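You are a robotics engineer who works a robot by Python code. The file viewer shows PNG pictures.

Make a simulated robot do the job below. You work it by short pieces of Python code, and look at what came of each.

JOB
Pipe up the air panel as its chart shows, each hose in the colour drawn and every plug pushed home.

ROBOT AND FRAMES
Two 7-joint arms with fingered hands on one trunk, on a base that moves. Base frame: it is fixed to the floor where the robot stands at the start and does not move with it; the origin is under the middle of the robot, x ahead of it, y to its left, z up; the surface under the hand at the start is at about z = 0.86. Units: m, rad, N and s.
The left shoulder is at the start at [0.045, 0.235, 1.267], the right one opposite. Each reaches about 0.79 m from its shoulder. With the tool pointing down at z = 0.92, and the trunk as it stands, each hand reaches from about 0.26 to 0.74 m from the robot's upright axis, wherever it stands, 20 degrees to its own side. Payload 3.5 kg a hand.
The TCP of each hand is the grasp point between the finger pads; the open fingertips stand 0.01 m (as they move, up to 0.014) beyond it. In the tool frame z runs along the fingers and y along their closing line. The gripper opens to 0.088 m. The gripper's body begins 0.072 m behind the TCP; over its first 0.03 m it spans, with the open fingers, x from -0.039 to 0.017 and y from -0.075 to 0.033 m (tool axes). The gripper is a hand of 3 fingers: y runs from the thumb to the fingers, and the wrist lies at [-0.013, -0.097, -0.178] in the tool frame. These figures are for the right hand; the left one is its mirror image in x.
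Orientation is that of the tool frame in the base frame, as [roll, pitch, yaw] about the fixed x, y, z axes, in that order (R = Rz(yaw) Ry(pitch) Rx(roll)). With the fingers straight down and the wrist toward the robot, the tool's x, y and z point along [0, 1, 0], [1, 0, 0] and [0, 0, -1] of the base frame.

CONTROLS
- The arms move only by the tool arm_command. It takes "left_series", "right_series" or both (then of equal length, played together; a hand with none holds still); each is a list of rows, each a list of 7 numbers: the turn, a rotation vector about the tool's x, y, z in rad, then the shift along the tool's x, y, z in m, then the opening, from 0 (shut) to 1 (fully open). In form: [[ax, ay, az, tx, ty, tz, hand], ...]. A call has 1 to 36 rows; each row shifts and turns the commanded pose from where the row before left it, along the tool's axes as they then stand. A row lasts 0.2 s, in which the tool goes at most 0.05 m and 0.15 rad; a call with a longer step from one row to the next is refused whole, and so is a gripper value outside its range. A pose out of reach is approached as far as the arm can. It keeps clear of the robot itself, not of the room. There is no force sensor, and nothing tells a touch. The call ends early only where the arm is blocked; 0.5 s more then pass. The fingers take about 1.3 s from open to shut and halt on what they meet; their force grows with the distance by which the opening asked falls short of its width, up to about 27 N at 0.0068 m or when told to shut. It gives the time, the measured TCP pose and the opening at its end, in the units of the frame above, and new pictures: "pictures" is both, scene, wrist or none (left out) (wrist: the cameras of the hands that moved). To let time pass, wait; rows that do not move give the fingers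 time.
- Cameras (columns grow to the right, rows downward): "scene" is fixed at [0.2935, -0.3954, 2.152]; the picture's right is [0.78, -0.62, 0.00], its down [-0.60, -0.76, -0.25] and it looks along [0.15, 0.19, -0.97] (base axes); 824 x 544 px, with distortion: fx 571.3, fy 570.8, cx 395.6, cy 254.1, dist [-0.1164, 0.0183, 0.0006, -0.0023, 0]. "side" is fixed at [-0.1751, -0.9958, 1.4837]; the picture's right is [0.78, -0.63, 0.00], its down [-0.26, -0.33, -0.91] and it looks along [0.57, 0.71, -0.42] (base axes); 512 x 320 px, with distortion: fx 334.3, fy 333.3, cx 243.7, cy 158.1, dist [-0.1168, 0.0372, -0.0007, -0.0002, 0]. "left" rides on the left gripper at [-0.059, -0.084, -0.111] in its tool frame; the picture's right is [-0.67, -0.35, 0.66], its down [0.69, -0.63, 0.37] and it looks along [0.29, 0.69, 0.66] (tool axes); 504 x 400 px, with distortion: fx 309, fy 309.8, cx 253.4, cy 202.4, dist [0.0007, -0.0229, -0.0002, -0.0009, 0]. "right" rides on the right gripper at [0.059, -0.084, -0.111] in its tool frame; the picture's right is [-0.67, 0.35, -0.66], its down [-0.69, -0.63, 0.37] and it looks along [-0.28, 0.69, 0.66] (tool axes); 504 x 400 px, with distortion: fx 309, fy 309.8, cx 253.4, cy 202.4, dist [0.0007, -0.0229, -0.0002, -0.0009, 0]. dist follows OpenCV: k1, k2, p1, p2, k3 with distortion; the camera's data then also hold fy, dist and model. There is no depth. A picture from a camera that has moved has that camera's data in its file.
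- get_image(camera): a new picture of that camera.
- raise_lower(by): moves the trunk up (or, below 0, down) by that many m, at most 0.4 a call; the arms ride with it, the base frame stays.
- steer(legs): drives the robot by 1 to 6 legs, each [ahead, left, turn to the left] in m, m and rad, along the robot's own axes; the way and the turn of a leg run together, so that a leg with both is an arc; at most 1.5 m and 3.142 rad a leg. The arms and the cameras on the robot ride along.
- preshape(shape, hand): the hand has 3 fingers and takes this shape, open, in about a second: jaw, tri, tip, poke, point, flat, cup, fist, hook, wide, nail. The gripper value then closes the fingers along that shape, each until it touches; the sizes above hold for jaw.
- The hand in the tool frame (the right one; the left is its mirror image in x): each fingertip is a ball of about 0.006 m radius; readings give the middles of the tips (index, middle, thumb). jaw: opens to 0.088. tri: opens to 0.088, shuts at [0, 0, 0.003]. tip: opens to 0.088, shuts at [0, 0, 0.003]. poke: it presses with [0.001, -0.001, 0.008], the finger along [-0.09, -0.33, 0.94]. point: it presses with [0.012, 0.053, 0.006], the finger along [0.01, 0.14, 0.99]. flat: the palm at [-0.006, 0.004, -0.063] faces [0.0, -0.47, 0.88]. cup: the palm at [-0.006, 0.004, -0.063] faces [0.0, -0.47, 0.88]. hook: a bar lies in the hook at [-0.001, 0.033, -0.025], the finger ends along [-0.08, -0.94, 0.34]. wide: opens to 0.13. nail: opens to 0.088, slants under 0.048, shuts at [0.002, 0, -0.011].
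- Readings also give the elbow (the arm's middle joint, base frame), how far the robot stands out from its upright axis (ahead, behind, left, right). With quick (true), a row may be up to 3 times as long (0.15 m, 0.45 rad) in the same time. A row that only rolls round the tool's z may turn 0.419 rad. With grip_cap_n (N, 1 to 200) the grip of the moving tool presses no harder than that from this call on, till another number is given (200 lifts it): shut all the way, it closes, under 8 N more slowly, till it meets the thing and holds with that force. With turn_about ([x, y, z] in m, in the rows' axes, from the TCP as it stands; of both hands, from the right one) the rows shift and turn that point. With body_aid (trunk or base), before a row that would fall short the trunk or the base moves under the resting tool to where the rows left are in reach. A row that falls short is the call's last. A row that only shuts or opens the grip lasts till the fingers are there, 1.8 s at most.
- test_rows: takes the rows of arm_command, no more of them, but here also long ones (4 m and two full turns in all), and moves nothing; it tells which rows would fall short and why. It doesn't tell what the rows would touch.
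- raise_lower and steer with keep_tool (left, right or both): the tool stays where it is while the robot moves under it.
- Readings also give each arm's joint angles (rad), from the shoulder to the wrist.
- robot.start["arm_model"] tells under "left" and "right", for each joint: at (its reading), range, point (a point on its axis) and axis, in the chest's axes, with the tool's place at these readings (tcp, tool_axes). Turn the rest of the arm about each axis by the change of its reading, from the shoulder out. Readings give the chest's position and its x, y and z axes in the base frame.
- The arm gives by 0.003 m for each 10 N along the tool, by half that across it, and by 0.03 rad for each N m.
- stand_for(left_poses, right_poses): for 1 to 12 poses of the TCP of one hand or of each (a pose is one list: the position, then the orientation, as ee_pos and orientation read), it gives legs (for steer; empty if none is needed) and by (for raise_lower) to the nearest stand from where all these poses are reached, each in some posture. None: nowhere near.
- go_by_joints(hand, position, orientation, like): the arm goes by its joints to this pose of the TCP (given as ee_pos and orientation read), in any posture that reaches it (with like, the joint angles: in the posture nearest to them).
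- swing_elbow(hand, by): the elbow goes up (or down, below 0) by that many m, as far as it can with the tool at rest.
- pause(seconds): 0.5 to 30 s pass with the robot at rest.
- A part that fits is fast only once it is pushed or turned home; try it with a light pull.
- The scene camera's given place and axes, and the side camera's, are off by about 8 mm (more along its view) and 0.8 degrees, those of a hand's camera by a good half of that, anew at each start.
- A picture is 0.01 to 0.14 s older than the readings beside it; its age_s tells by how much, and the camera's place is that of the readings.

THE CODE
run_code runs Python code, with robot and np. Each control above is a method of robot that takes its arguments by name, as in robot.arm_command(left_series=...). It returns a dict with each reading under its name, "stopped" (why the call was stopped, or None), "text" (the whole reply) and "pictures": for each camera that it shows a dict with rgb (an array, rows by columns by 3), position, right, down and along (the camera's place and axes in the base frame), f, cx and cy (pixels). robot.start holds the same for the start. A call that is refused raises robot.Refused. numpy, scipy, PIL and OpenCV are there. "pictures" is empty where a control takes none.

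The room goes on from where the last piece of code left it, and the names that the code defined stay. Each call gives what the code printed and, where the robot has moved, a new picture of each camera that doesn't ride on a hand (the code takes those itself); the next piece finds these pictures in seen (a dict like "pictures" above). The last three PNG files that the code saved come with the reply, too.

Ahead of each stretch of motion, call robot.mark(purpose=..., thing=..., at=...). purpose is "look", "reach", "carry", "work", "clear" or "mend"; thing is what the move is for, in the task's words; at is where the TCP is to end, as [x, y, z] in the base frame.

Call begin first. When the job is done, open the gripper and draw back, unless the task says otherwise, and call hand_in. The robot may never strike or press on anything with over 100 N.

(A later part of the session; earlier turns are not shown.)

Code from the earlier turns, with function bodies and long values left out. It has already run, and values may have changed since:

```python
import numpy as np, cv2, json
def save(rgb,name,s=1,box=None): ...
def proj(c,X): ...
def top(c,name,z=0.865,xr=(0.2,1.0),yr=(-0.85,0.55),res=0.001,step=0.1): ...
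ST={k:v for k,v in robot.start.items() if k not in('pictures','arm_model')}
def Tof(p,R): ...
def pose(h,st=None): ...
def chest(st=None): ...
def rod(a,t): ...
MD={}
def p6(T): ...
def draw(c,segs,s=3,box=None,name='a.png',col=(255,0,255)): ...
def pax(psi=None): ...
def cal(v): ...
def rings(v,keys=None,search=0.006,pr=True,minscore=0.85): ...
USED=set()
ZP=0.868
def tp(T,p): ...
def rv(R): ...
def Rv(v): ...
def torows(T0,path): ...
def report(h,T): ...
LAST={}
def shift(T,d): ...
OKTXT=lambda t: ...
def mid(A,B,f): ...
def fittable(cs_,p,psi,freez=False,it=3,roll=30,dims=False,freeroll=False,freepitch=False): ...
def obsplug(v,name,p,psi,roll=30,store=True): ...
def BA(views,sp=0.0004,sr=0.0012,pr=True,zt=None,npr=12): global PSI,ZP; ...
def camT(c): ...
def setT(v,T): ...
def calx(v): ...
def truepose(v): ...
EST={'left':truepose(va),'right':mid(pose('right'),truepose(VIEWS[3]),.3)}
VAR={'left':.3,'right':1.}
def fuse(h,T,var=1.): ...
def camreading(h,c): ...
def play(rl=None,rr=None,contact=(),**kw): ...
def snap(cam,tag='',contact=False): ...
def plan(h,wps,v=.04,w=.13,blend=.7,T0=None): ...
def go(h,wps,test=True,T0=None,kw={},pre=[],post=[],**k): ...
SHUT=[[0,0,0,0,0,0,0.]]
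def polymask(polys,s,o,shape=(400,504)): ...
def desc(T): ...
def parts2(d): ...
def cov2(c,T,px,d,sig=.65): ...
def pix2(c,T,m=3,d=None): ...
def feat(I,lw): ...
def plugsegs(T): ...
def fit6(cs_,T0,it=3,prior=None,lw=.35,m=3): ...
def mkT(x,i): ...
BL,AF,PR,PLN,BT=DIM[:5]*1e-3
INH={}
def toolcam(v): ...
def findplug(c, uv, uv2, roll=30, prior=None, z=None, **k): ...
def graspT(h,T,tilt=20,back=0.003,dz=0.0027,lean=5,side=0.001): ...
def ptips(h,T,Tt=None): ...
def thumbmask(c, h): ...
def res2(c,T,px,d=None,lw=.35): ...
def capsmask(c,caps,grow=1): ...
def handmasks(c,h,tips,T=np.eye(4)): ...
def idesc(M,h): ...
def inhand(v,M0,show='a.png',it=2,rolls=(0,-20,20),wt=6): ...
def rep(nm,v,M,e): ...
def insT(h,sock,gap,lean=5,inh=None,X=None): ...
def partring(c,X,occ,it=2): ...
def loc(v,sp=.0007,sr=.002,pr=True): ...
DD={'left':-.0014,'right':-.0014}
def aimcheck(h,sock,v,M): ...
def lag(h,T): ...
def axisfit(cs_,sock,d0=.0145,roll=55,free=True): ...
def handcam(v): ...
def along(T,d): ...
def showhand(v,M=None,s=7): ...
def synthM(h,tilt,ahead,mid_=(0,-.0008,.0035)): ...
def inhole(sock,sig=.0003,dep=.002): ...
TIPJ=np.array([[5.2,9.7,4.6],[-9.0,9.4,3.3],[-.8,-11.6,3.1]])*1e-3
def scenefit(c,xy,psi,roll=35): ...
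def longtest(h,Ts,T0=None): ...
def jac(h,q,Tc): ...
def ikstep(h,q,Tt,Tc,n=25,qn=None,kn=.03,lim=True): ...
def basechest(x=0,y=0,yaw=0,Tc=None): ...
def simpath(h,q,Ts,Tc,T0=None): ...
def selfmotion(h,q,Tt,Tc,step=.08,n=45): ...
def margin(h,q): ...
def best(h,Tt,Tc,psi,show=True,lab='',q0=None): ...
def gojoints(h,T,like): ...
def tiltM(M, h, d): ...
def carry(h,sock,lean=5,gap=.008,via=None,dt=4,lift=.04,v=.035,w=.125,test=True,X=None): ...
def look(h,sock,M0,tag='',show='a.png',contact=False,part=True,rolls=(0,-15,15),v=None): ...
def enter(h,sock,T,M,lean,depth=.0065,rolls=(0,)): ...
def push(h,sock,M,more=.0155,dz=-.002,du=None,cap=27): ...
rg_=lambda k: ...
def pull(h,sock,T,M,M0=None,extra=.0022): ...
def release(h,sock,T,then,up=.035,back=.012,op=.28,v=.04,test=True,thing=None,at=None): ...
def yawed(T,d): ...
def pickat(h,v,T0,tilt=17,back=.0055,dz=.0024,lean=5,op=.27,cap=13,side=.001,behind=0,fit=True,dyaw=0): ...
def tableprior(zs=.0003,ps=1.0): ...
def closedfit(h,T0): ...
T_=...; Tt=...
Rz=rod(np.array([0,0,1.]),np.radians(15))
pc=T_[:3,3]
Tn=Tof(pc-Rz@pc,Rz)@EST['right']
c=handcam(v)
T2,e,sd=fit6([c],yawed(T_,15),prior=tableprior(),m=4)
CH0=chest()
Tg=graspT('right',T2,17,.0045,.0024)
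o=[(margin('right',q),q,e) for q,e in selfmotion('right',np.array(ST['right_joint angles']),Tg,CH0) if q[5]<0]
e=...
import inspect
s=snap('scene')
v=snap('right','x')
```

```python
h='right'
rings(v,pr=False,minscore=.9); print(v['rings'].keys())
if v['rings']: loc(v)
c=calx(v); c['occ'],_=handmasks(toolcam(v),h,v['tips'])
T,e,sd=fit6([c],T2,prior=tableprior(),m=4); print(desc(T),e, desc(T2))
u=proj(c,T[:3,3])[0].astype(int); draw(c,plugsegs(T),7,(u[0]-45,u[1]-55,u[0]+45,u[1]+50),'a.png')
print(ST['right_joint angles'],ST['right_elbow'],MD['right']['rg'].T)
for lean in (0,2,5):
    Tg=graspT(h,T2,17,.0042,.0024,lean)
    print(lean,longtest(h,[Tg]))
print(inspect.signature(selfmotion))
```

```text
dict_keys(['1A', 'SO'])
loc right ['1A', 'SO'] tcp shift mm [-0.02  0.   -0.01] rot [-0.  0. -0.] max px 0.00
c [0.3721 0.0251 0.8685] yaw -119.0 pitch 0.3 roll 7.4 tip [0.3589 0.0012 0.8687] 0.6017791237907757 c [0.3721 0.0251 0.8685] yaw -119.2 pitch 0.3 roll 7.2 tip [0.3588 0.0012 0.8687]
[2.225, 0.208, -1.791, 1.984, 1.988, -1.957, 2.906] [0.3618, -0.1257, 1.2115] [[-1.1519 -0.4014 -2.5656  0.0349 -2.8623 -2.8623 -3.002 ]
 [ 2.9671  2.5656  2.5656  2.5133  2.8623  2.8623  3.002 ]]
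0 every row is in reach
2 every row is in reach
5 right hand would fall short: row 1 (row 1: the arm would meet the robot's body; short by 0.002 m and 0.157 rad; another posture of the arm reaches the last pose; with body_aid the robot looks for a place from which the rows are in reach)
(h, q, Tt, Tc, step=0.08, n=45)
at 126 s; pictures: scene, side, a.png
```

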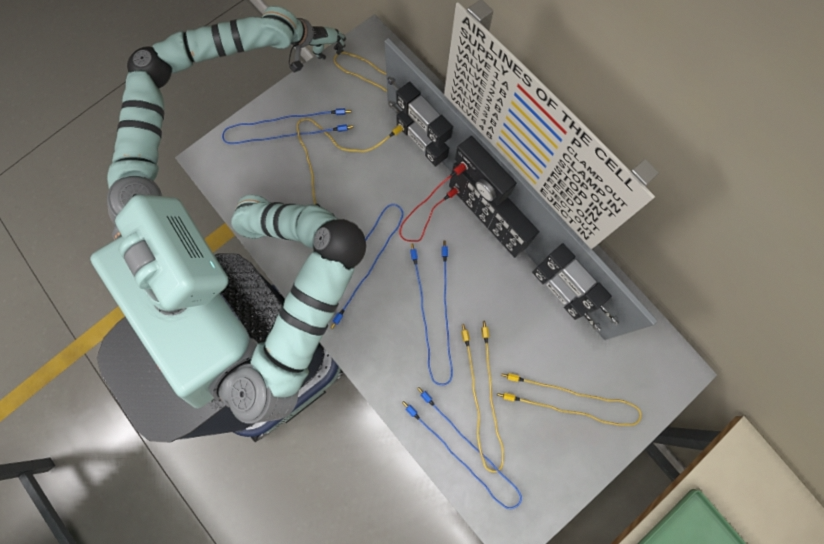

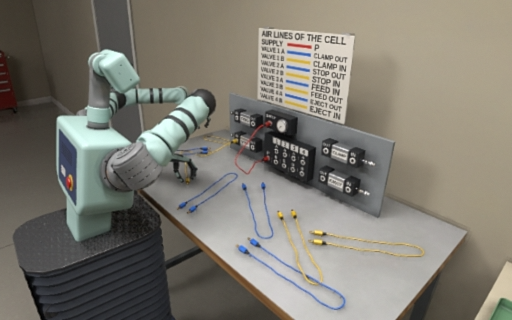

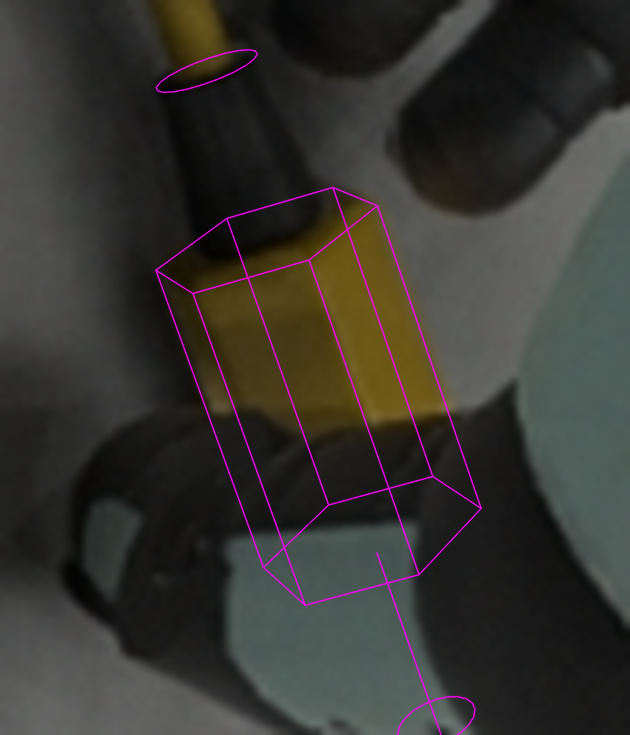

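```python
Tg=graspT(h,T2,17,.0042,.0024,2)
tips=np.array(ST['right_fingertips']) if not isinstance(ST['right_fingertips'],dict) else None
print(ST['right_fingertips'], v['tips'])
for f in np.linspace(0,1,6):
    Tm=mid(EST[h],Tg,f); P=[tp(np.linalg.inv(T2),tp(Tm,p)) for p in v['tips']]
    print(round(f,1),[(round(p[0]*1e3,1),round(np.hypot(p[1],p[2])*1e3,1)) for p in P],[round(tp(Tm,p)[2],4) for p in v['tips']])
```

```text
[[0.005, 0.0193, 0.003], [-0.0094, 0.0174, 0.0027], [-0.0012, -0.0209, 0.0016]] [[ 0.005   0.0193  0.003 ]
 [-0.0094  0.0174  0.0027]
 [-0.0012 -0.0209  0.0016]]
0.0 [(np.float64(-21.2), np.float64(17.9)), (np.float64(-7.6), np.float64(21.4)), (np.float64(-0.8), np.float64(17.3))] [np.float64(0.8685), np.float64(0.8729), np.float64(0.8682)]
0.2 [(np.float64(-18.7), np.float64(18.6)), (np.float64(-4.9), np.float64(21.1)), (np.float64(-1.1), np.float64(18.1))] [np.float64(0.8683), np.float64(0.8726), np.float64(0.8684)]
0.4 [(np.float64(-16.1), np.float64(19.3)), (np.float64(-2.2), np.float64(20.7)), (np.float64(-1.4), np.float64(18.7))] [np.float64(0.868), np.float64(0.8724), np.float64(0.8685)]
0.6 [(np.float64(-13.5), np.float64(19.8)), (np.float64(0.4), np.float64(20.1)), (np.float64(-1.8), np.float64(19.2))] [np.float64(0.8678), np.float64(0.8722), np.float64(0.8687)]
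0.8 [(np.float64(-10.8), np.float64(20.2)), (np.float64(3.0), np.float64(19.4)), (np.float64(-2.2), np.float64(19.6))] [np.float64(0.8675), np.float64(0.8719), np.float64(0.8689)]
1.0 [(np.float64(-8.1), np.float64(20.5)), (np.float64(5.6), np.float64(18.7)), (np.float64(-2.6), np.float64(19.9))] [np.float64(0.8673), np.float64(0.8717), np.float64(0.869)]
at 126 s; pictures: none, as the robot has not moved
```

```python
LAST['thing']='yellow hose plug'
Tg=graspT(h,T2,17,.0045,.0027,2)
robot.mark(purpose='reach',thing=LAST['thing'],at=list(Tg[:3,3]))
r=go(h,[(Tg,.28)],v=.016,w=.09)
print(ST['right_joint angles'],np.round(rv(Tg[:3,:3].T@pose(h)[:3,:3]),3))
assert not r['stopped']
play(rr=SHUT,contact=(h,),grip_cap_n=13)
v1,M=closedfit(h,T2)
```

```text
right at [0.3748 0.0303 0.8719] err mm [-0.37  1.76  0.67] mrad [ 0.9  0.5 17.1] open 0.029 
  q [2.264, 0.155, -1.847, 1.813, 2.255, -1.899, 3.012] elbow [0.3464, -0.1089, 1.2204] chest [0.0335, 0.0023, 1.0987]
[2.264, 0.155, -1.847, 1.813, 2.255, -1.899, 3.012] [-0.004  0.001 -0.017]
closed c(mm) [-4.2 -2.7  4. ] tilt 16.8 yaw -3.7 tip(mm) [-30.3  -4.5  11.9] e 0.70 tips [[-9.6, 11.9, -2.9], [3.6, 12.3, 2.5], [-2.9, -9.1, -0.5]] c [0.3702 0.0257 0.8685] yaw -122.5 pitch 0.0 roll 25.9 
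[[0.0053, 0.0118, 0.0019], [-0.0091, 0.0083, 0.0036], [-0.0007, -0.0147, 0.0024]]
at 128 s; pictures: scene, side, a.png
```

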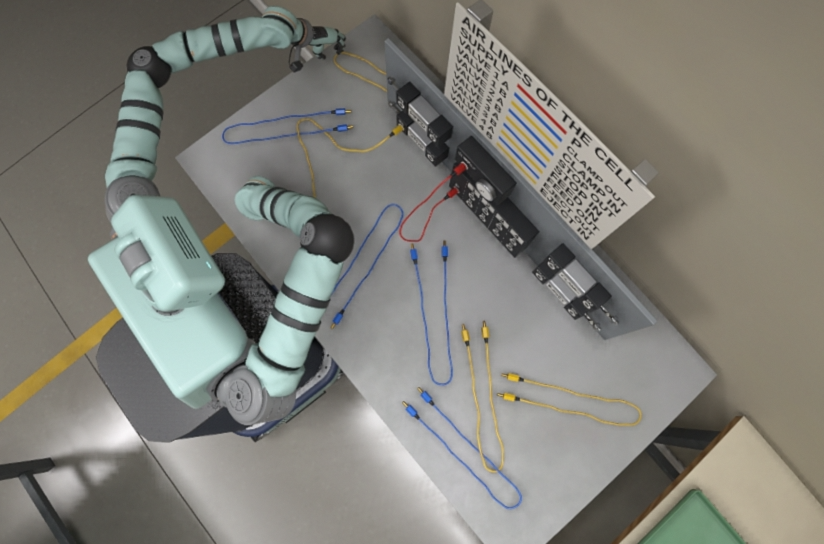

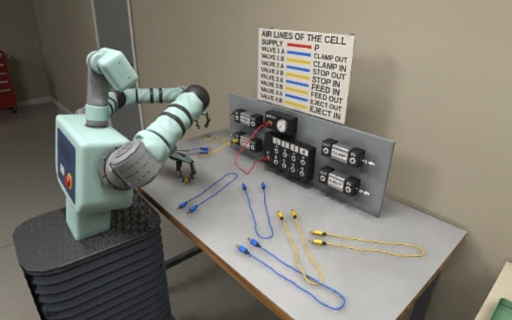

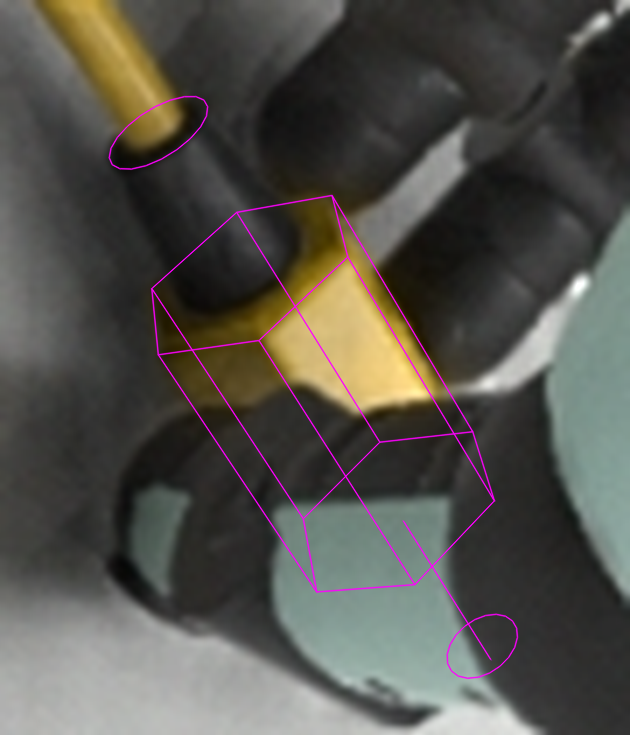

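```python
print(TIPJ)
Mx=tiltM(INH[h],h,6); Ti=insT(h,'2B',.008,5,Mx); n_,u_,w_=pax()
A=shift(EST[h],[0,0,.04]); B1=mid(A,Ti,.55); B1[:3,3]=[.44,-.15,.93]; B2=mid(A,Ti,.85); B2[:3,3]=[.54,-.192,.935]
B=mid(A,Ti,.97); B[:3,3]=Ti[:3,3]-n_*.025+w_*.004
print(np.round(p6(Ti),3))
print(longtest(h,[A,B1,B2,B,Ti,insT(h,'2B',-.023,5,Mx)]))
for q,e,el in simpath(h,np.array(ST['right_joint angles']),[A,B1,B2,B,Ti],chest()): print(np.round(q,2),round(e,4),np.round(el,3))
```

```text
[[ 0.0052  0.0097  0.0046]
 [-0.009   0.0094  0.0033]
 [-0.0008 -0.0116  0.0031]]
[ 0.639 -0.191  0.926  3.047  0.402 -3.085]
every row is in reach
[ 2.31  0.22 -1.79  1.83  2.34 -1.98  3.  ] 0.0 [ 0.345 -0.119  1.245]
[ 1.44  1.32 -1.22  2.51  1.17 -1.47  1.36] 0.0049 [ 0.283 -0.467  1.126]
[ 1.45  1.44 -1.28  1.98  1.89 -0.67 -0.46] 0.0 [ 0.256 -0.485  1.141]
[ 1.43  1.19 -1.18  1.48  2.4  -0.98 -1.08] 0.0 [ 0.309 -0.445  1.107]
[ 1.44  1.08 -1.16  1.29  2.49 -1.11 -1.19] 0.0 [ 0.328 -0.423  1.097]
at 128 s; pictures: scene, side
```

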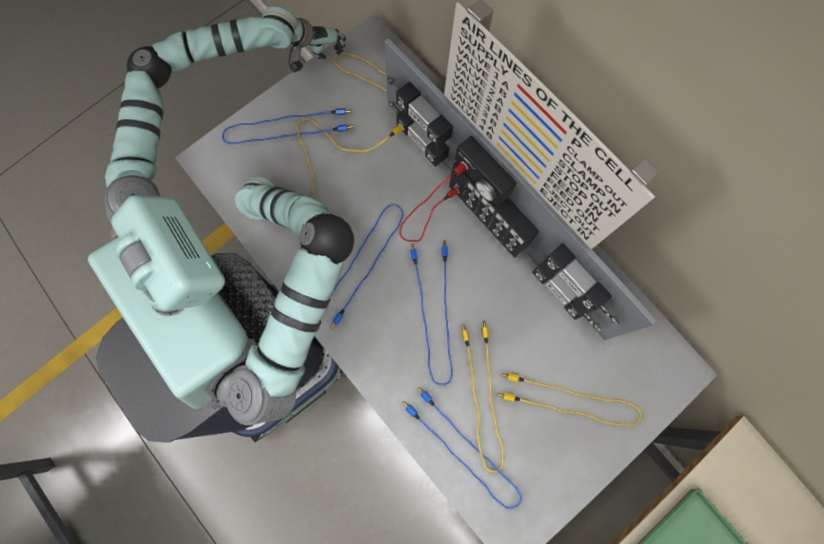

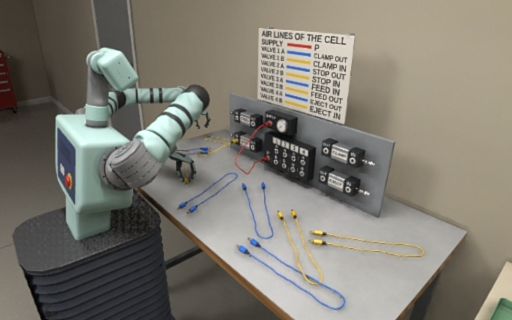

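```python
via=[(.38,[.455,-.09,.93]),(.75,[.52,-.185,.935])]
Ts=[A]
for f,p in via:
    B_=mid(A,Ti,f); B_[:3,3]=p; Ts.append(B_)
for q,e,el in simpath(h,np.array(ST['right_joint angles']),Ts+[B,Ti],chest()): print(np.round(q,2),round(e,4),np.round(el,3))
Mx=carry(h,'2B',lean=5,via=via,dt=6)
v,T,M=look(h,'2B',Mx)
save(v['rgb'],'r.png')
```

```text
[ 2.31  0.22 -1.79  1.83  2.34 -1.98  3.  ] 0.0 [ 0.345 -0.119  1.245]
[ 1.67  0.92 -1.36  2.34  1.48 -2.03  2.05] 0.0 [ 0.364 -0.367  1.13 ]
[ 1.4   1.45 -1.21  2.14  1.45 -0.75  0.18] 0.0 [ 0.25  -0.489  1.137]
[ 1.4   1.18 -1.14  1.48  2.37 -1.   -1.06] 0.0 [ 0.309 -0.445  1.101]
[ 1.42  1.08 -1.12  1.29  2.47 -1.12 -1.17] 0.0 [ 0.328 -0.423  1.093]
right at [ 0.6409 -0.188   0.9233] err mm [ 2.17  2.94 -2.43] mrad [0.7 2.1 7.3] open 0.0051 
  q [1.553, 1.11, -1.337, 1.309, 2.599, -1.028, -1.267] elbow [0.3309, -0.4256, 1.1168] chest [0.0364, 0.0006, 1.0962]
own ring off by [ 0.02 -0.58 -0.44] frac 0.65 rms 0.098
loc right ['FO', '2B'] tcp shift mm [0.19 0.85 0.76] rot [ 0.5 -0.3  0.1] max px 0.09
in hand c(mm) [-3.5 -2.   5.6] tilt 20.2 yaw -8.7 tip(mm) [-28.9  -6.2  14.9] e 0.97 tips [[-10.2, 10.4, -1.1], [2.5, 11.5, 5.1], [-1.9, -10.1, 0.4]] c [ 0.6472 -0.1892  0.9196] yaw -3.2 pitch 2.1 roll 10.5 
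2B: tip depth -5.0 right -2.2 up -1.6 mm | axis right 4.8 up 2.2 deg
at 133 s; pictures: scene, side, a.png, r.png
```

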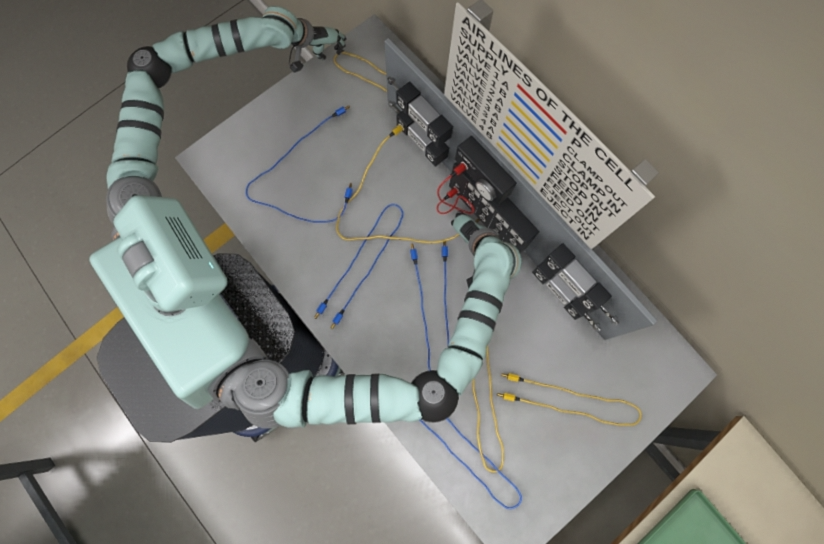

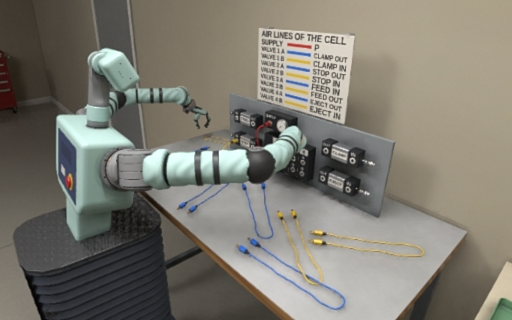

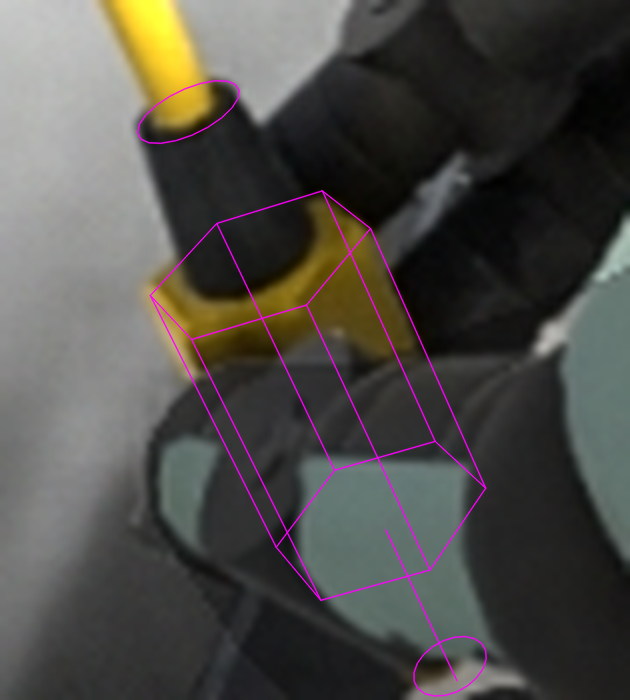

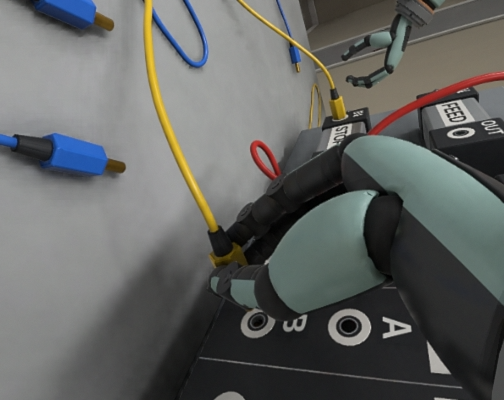

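```python
c=toolcam(v); u=proj(c,M[:3,3])[0].astype(int)
g=np.clip(c['rgb']*1.6,0,255).astype(np.uint8)[u[1]-55:u[1]+70,u[0]-45:u[0]+55]
save(cv2.resize(g,None,fx=7,fy=7,interpolation=cv2.INTER_CUBIC),'b.png')
```

```text
at 133 s; pictures: b.png
```

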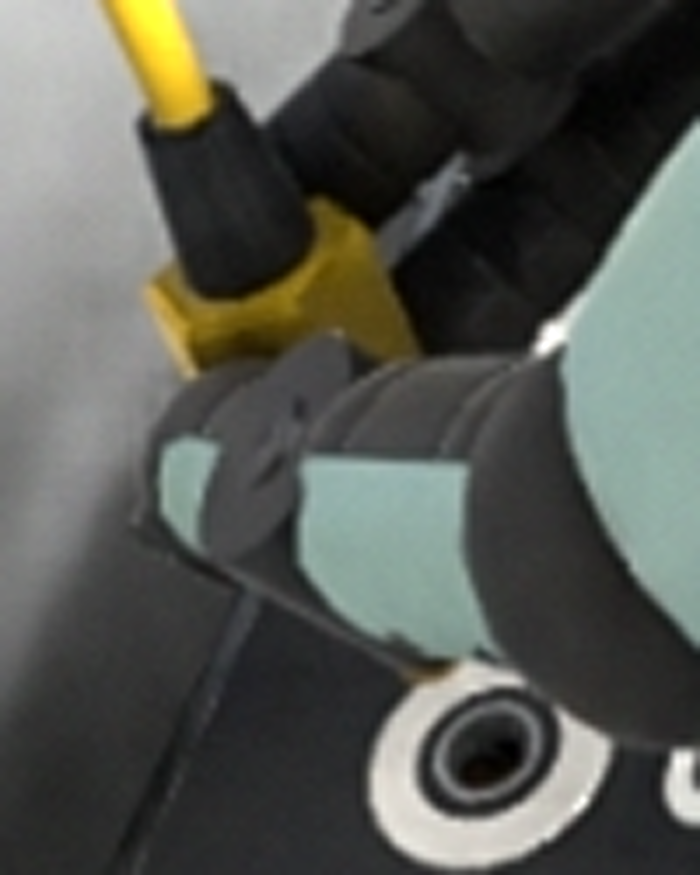

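```python
print(v['tipsread'])
c=toolcam(v); c['occ'],c['nolum']=handmasks(c,h,v['tipsread'])
uvt=np.array([u[0]-45+(436+.5)/7-.5,u[1]-55+(654+.5)/7-.5])
print(uvt,proj(c,tp(M,[BL/2+PLN,0,0])))
def mkprior(tips,uvt,wt):
    def prior(Mn):
        a=Mn[:3,0]; d=[np.linalg.norm(np.cross(p-Mn[:3,3],a)) for p in tips]
        x=(d[2]-(d[0]*.64+d[1]*.36)-DD[h])/.0004
        r=[np.full(wt*wt,x*.5)]
        if uvt is not None: r.append(np.repeat(proj(c,tp(Mn,[BL/2+PLN,0,0]))[0]-uvt,16))
        return np.concatenate(r)
    return prior
ims=[]
for tips,ut,wt in[(v['tips'],None,6),(v['tips'],uvt,6),(v['tips'],uvt,1),(v['tips'],None,1)]:
    M2,e,sd=fit6([c],M,prior=mkprior(tips,ut,wt)); rep('x',v,M2,e); aimcheck(h,'2B',v,M2); print(sd)
    c2=dict(c); c2['rgb']=np.clip(c['rgb']*1.6,0,255); ims.append(draw(c2,plugsegs(M2),6,(u[0]-35,u[1]-50,u[0]+35,u[1]+50),None))
save(np.hstack(ims),'a.png')
```

```text
[[ 0.0048  0.0098  0.0052]
 [-0.0091  0.0083  0.0036]
 [ 0.0002 -0.0122  0.0032]]
[249.8571 307.    ] [[252.801  310.7904]]
x c(mm) [-3.6 -2.   5.6] tilt 20.0 yaw -9.1 tip(mm) [-28.9  -6.4  14.8] e 0.92 tips [[-10.4, 10.4, -1.0], [2.4, 11.5, 5.2], [-1.9, -10.1, 0.5]] c [ 0.6473 -0.1892  0.9196] yaw -3.6 pitch 2.3 roll 11.0 
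2B: tip depth -5.0 right -2.0 up -1.6 mm | axis right 5.2 up 2.4 deg
[0.15 0.2  0.08 1.04 0.29 0.78]
x c(mm) [-2.9 -1.7  5.8] tilt 23.2 yaw -6.1 tip(mm) [-27.9  -4.6  16.5] e 0.92 tips [[-9.1, 10.6, -1.2], [3.4, 11.0, 5.7], [-1.9, -10.3, 0.7]] c [ 0.6467 -0.1888  0.9192] yaw -0.3 pitch -0.6 roll 6.6 
2B: tip depth -5.4 right -3.9 up -3.3 mm | axis right 1.9 up -0.6 deg
[0.16 0.2  0.07 1.06 0.23 0.48]
x c(mm) [-4.6  1.1  9.6] tilt 21.9 yaw -7.2 tip(mm) [-29.8  -2.3  19.7] e 0.94 tips [[-12.0, 7.1, 1.6], [0.6, 7.8, 8.2], [-4.4, -13.7, 3.4]] c [ 0.6495 -0.1856  0.9167] yaw -1.4 pitch 0.6 roll 4.5 
2B: tip depth -2.6 right -6.6 up -5.3 mm | axis right 3.1 up 0.6 deg
[0.33 0.49 0.16 1.27 0.24 0.51]
x c(mm) [-4.2 -0.5  7.5] tilt 20.2 yaw -8.4 tip(mm) [-29.6  -4.5  16.8] e 0.93 tips [[-11.2, 8.7, 0.2], [1.6, 9.7, 6.5], [-3.0, -11.9, 1.8]] c [ 0.6484 -0.1874  0.9183] yaw -2.9 pitch 2.1 roll 8.3 
2B: tip depth -3.8 right -4.0 up -3.0 mm | axis right 4.5 up 2.1 deg
[0.34 0.66 0.17 1.28 0.32 0.85]
at 133 s; pictures: a.png
```

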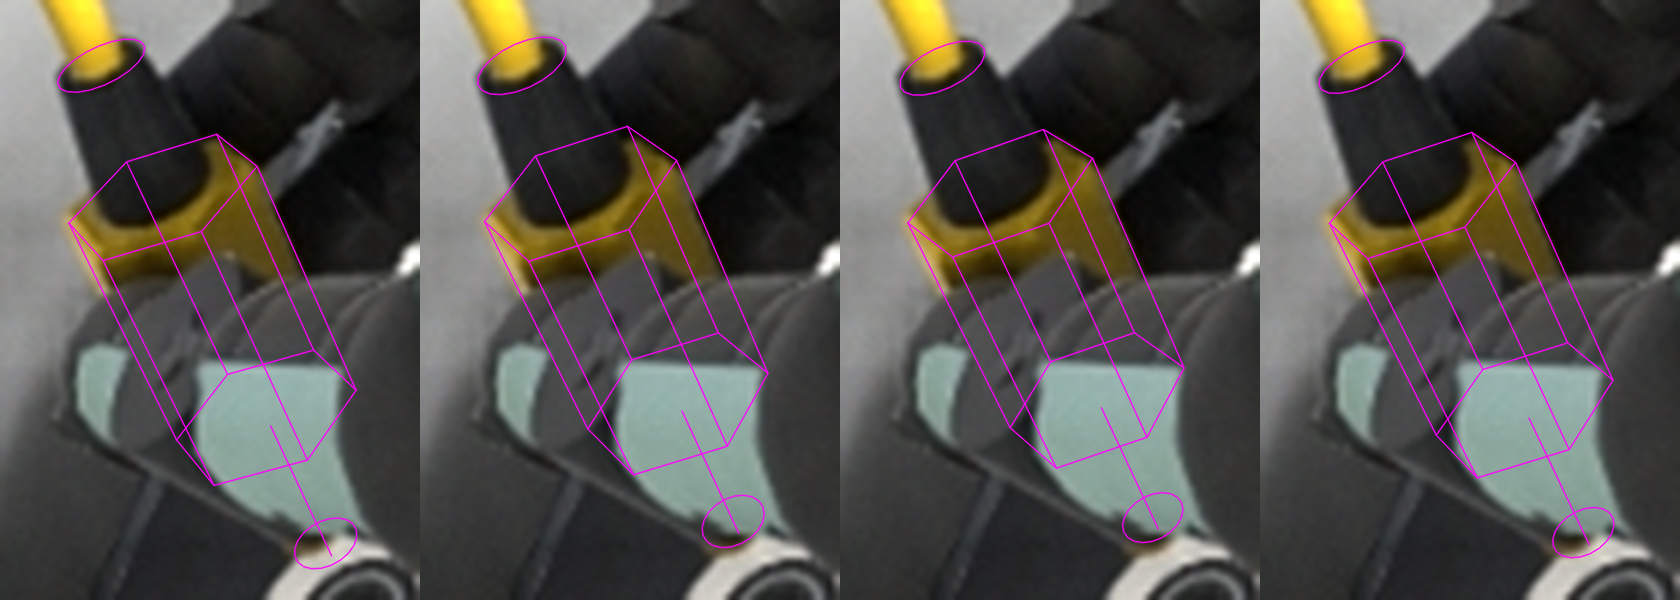

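```python
uvt=proj(c,tp(M2,[BL/2+PLN,0,0]))[0]
M3,e,sd=fit6([c],M,prior=mkprior(v['tipsread']*.5+v['tips']*.5,uvt,5)); rep('x',v,M3,e); aimcheck(h,'2B',v,M3)
v,T,M=enter(h,'2B',T,M3,5)
```

```text
x c(mm) [-3.3 -2.   5.5] tilt 21.1 yaw -7.8 tip(mm) [-28.5  -5.7  15.2] e 0.92 tips [[-9.7, 10.6, -1.3], [3.0, 11.5, 5.1], [-1.8, -10.0, 0.4]] c [ 0.6469 -0.1892  0.9197] yaw -2.1 pitch 1.4 roll 9.5 
2B: tip depth -5.3 right -2.7 up -2.0 mm | axis right 3.7 up 1.4 deg
loc right ['FO', 'FI'] tcp shift mm [ 0.02 -0.07  0.14] rot [-0.3 -0.1 -0.2] max px 0.00
in hand c(mm) [-2.1 -1.7  5.3] tilt 22.7 yaw -7.7 tip(mm) [-27.1  -5.4  15.7] e 1.08 tips [[-8.5, 10.5, -1.3], [4.0, 11.4, 5.5], [-0.7, -10.1, 0.7]] c [ 0.6572 -0.1931  0.9231] yaw 2.0 pitch -1.5 roll 56.5 
2B: tip depth 4.7 right 0.5 up -0.6 mm | axis right -0.3 up -1.5 deg
hand vs command: depth -0.6 right 0.8 up 0.4 mm [ 0.9 -1.4  1.9]
at 135 s; pictures: scene, side, a.png
```

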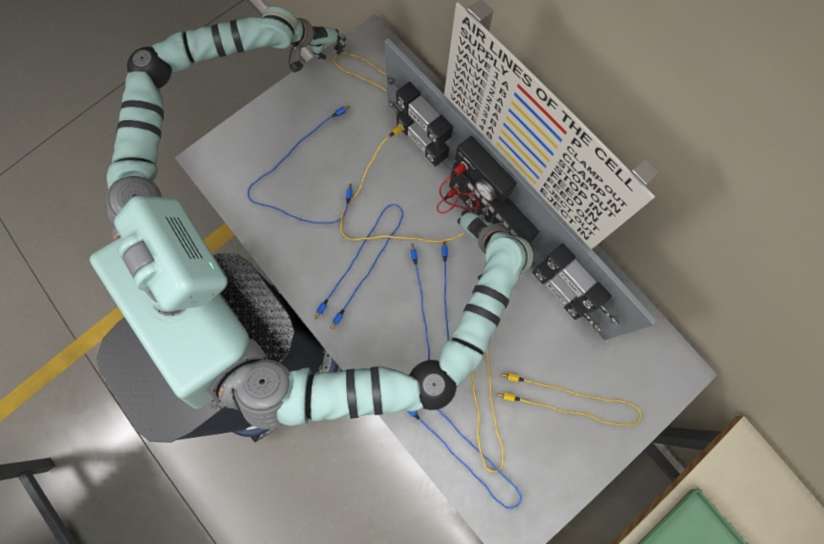

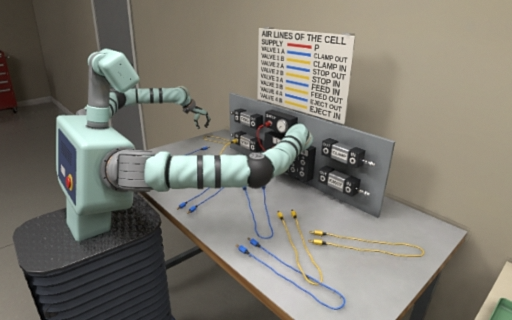

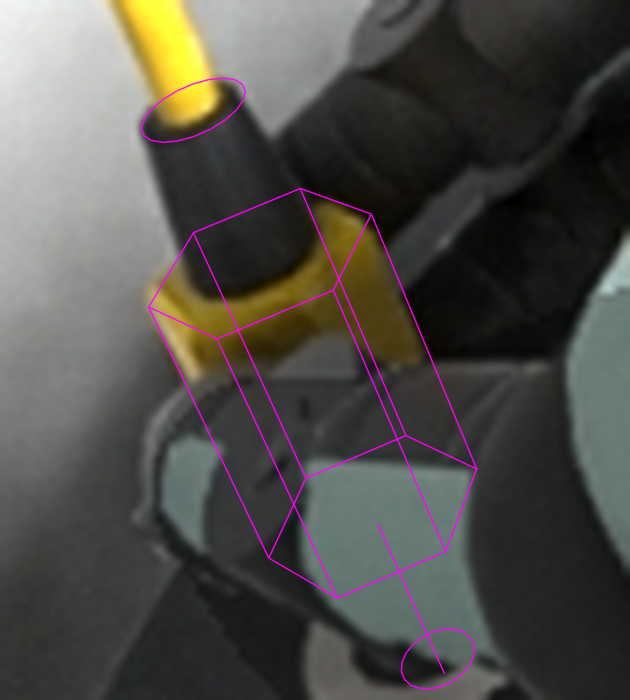

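```python
M0=M3.copy()
v,T,M=push(h,'2B',M3,more=.0155,dz=-.0015)
```

```text
loc right ['3B', 'FO', 'FI', 'SO'] tcp shift mm [ 0.42  0.43 -0.37] rot [-0.   0.5  0.4] max px 0.03
in hand c(mm) [ 1.1 -0.6  5.3] tilt 24.6 yaw -8.0 tip(mm) [-23.5  -4.4  16.6] e 1.48 tips [[-5.4, 9.7, -0.3], [6.9, 10.5, 6.9], [2.3, -11.0, 1.9]] c [ 0.6671 -0.1914  0.9236] yaw 2.0 pitch -3.4 roll 51.7 
2B: tip depth 15.0 right -1.4 up -1.5 mm | axis right -0.4 up -3.4 deg
hand vs command: depth -2.6 right -1.1 up 3.0 mm [ 1.  -0.6  5.5]
[[0.0048, 0.0098, 0.0052], [-0.0082, 0.007, 0.0042], [0.0032, -0.0103, 0.0013]] TCP to face 13.2
at 137 s; pictures: scene, side, a.png
```

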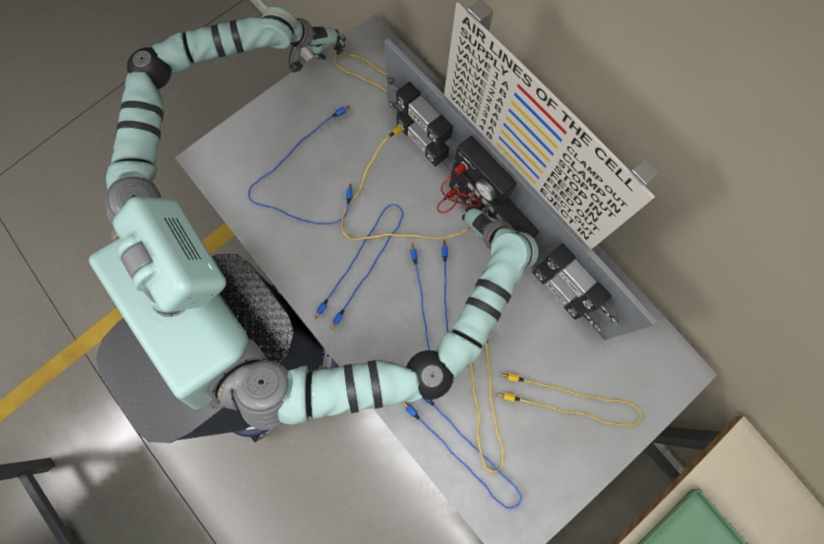

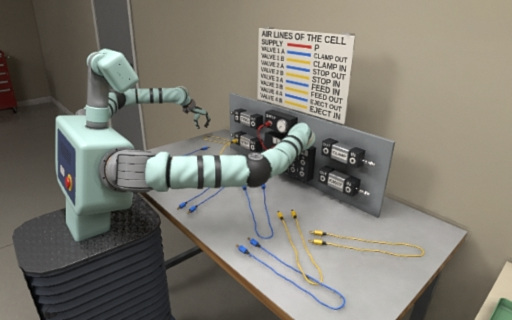

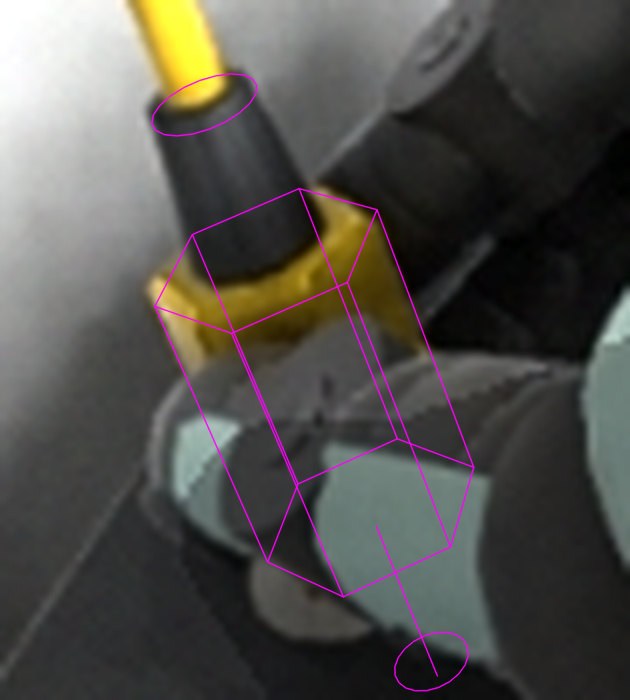

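```python
cc=calx(v); cc['occ'],cc['nolum']=handmasks(toolcam(v),h,v['tipsread'])
ims=[]
for ro in (0,12,25,40):
    d,Tp,e=axisfit([cc],'2B',roll=ro,free=False); print(ro,round(d,2),round(e,3),desc(Tp))
for rolls in[(15,),(25,),(35,)]:
    M2,e,sd=inhand(v,M,show=True,rolls=rolls); rep('x',v,M2,e); aimcheck(h,'2B',v,M2); ims.append(LAST['im'])
save(np.hstack(ims),'a.png')
```

```text
0 14.37 1.604 c [ 0.6668 -0.1923  0.9231] yaw 1.6 pitch 0.0 roll 58.1 tip [ 0.6941 -0.1915  0.9231]
12 14.37 1.602 c [ 0.6668 -0.1923  0.9231] yaw 1.6 pitch 0.0 roll 58.1 tip [ 0.6941 -0.1915  0.9231]
25 14.38 1.606 c [ 0.6668 -0.1923  0.9231] yaw 1.6 pitch 0.0 roll 58.0 tip [ 0.6941 -0.1915  0.9231]
40 14.39 1.606 c [ 0.6668 -0.1923  0.9231] yaw 1.6 pitch 0.0 roll 58.0 tip [ 0.6941 -0.1915  0.9231]
x c(mm) [ 1.7 -1.4  3.9] tilt 23.6 yaw -8.4 tip(mm) [-23.1  -5.4  14.7] e 1.45 tips [[-4.5, 10.6, -1.2], [7.9, 11.6, 5.8], [3.5, -10.0, 0.9]] c [ 0.6661 -0.1925  0.9246] yaw 1.5 pitch -2.5 roll 53.1 
2B: tip depth 14.1 right -0.2 up -0.1 mm | axis right 0.1 up -2.5 deg
x c(mm) [ 1.7 -1.4  3.8] tilt 23.6 yaw -8.4 tip(mm) [-23.   -5.4  14.6] e 1.46 tips [[-4.4, 10.7, -1.3], [8.0, 11.7, 5.7], [3.5, -9.9, 0.8]] c [ 0.6661 -0.1926  0.9247] yaw 1.5 pitch -2.4 roll 52.2 
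2B: tip depth 14.0 right -0.1 up 0.1 mm | axis right 0.1 up -2.5 deg
x c(mm) [ 1.5 -1.4  4. ] tilt 22.9 yaw -9.1 tip(mm) [-23.3  -5.7  14.5] e 1.47 tips [[-4.9, 10.5, -1.1], [7.6, 11.7, 5.7], [3.4, -9.9, 0.9]] c [ 0.6663 -0.1924  0.9245] yaw 0.7 pitch -1.9 roll 51.2 
2B: tip depth 14.3 right 0.2 up 0.2 mm | axis right 0.9 up -1.9 deg
at 137 s; pictures: a.png
```

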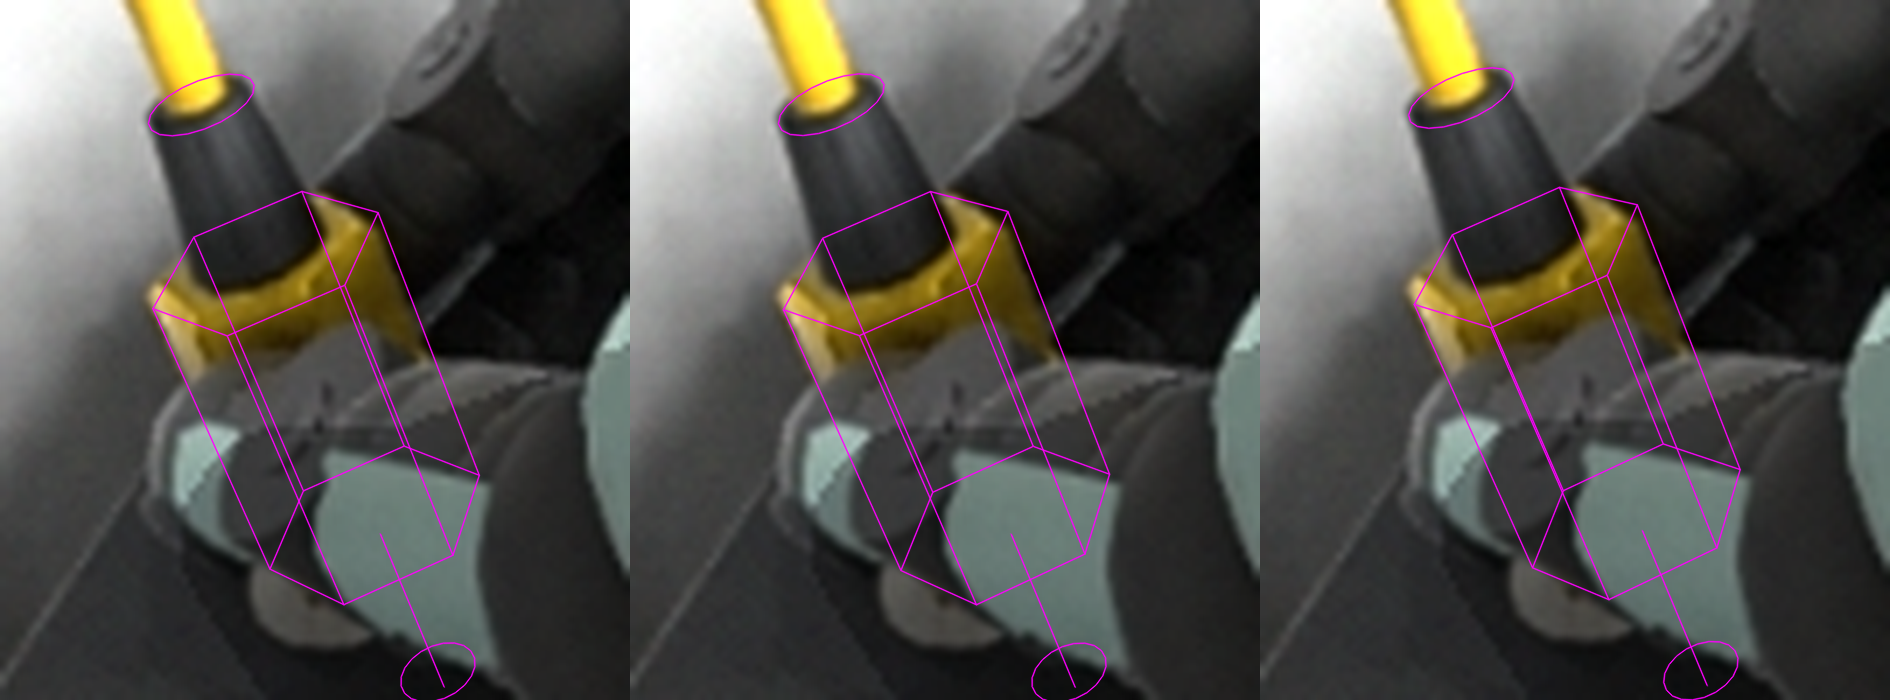

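```python
v,T,M=pull(h,'2B',T,M2,M0)
cc=calx(v); cc['occ'],cc['nolum']=handmasks(toolcam(v),h,v['tipsread']); print(axisfit([cc],'2B',roll=0,free=False)[0])
s=snap('scene'); top(cal(s),'top.png',ZP,(0.2,0.85),(-0.6,0.45),0.001,0.05)
```

```text
loc right ['FO', 'FI', 'SO'] tcp shift mm [0.42 0.08 0.64] rot [0.8 0.3 0.8] max px 0.02
in hand c(mm) [-0.7 -1.8  5.6] tilt 21.1 yaw -8.1 tip(mm) [-25.9  -5.6  15.4] e 1.38 tips [[-7.4, 10.6, -0.2], [5.3, 11.6, 6.2], [0.6, -10.0, 1.5]] c [ 0.6667 -0.1922  0.9221] yaw 1.5 pitch 0.2 roll 50.1 
2B: tip depth 14.7 right -0.1 up -0.2 mm | axis right 0.1 up 0.2 deg
hand vs command: depth 2.9 right -0.2 up 0.8 mm [ 1.5 -3.8  3.1]
plug centre to face 12.6 (home 12.8)
14.275192449572659
at 138 s; pictures: scene, side, a.png, top.png
```

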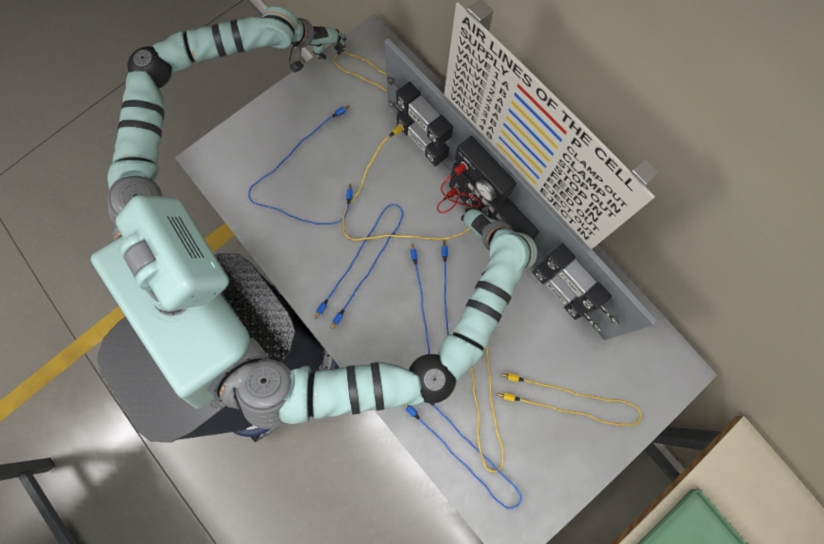

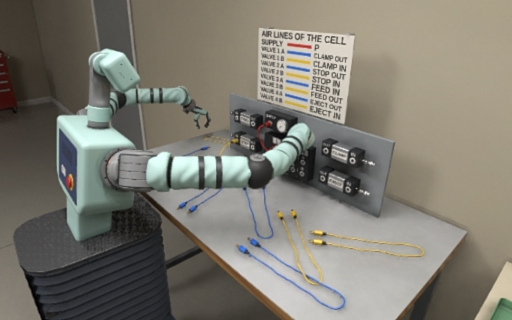

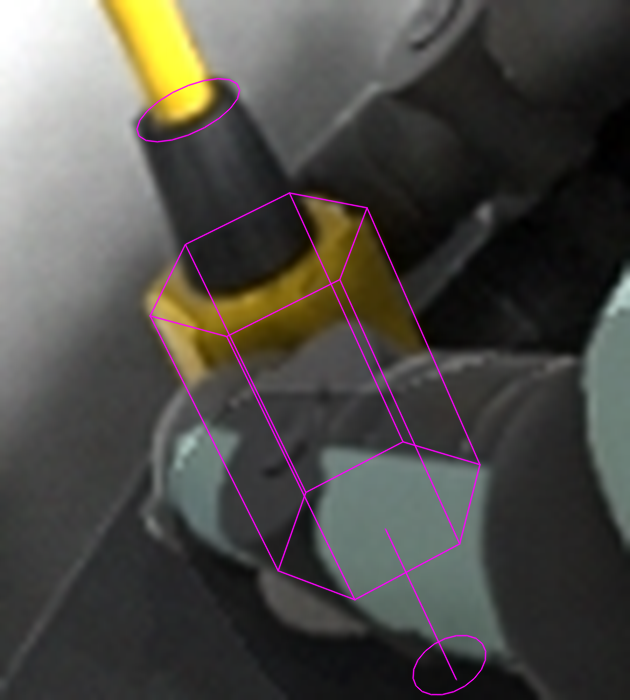

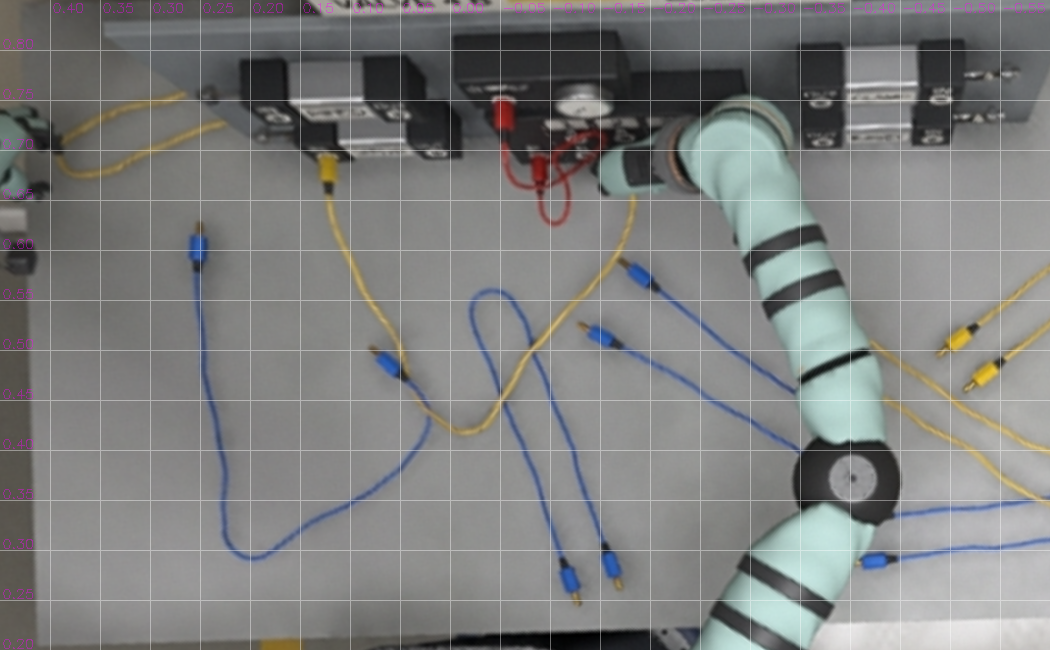

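```python
USED.add('2B')
vl=snap('left','x'); save(vl['rgb'],'l.png')
g=s['rgb'][150:260,420:540]; g2=snap('side')['rgb'][100:190,230:330]
save(np.hstack([cv2.resize(np.asarray(g,np.uint8),(720,660),interpolation=cv2.INTER_CUBIC),cv2.resize(np.asarray(g2,np.uint8),(733,660),interpolation=cv2.INTER_CUBIC)]),'b.png')
save(cv2.resize(np.asarray(v['rgb'],np.uint8),None,fx=2,fy=2,interpolation=cv2.INTER_CUBIC),'r.png')
```

```text
at 138 s; pictures: l.png, b.png, r.png
```

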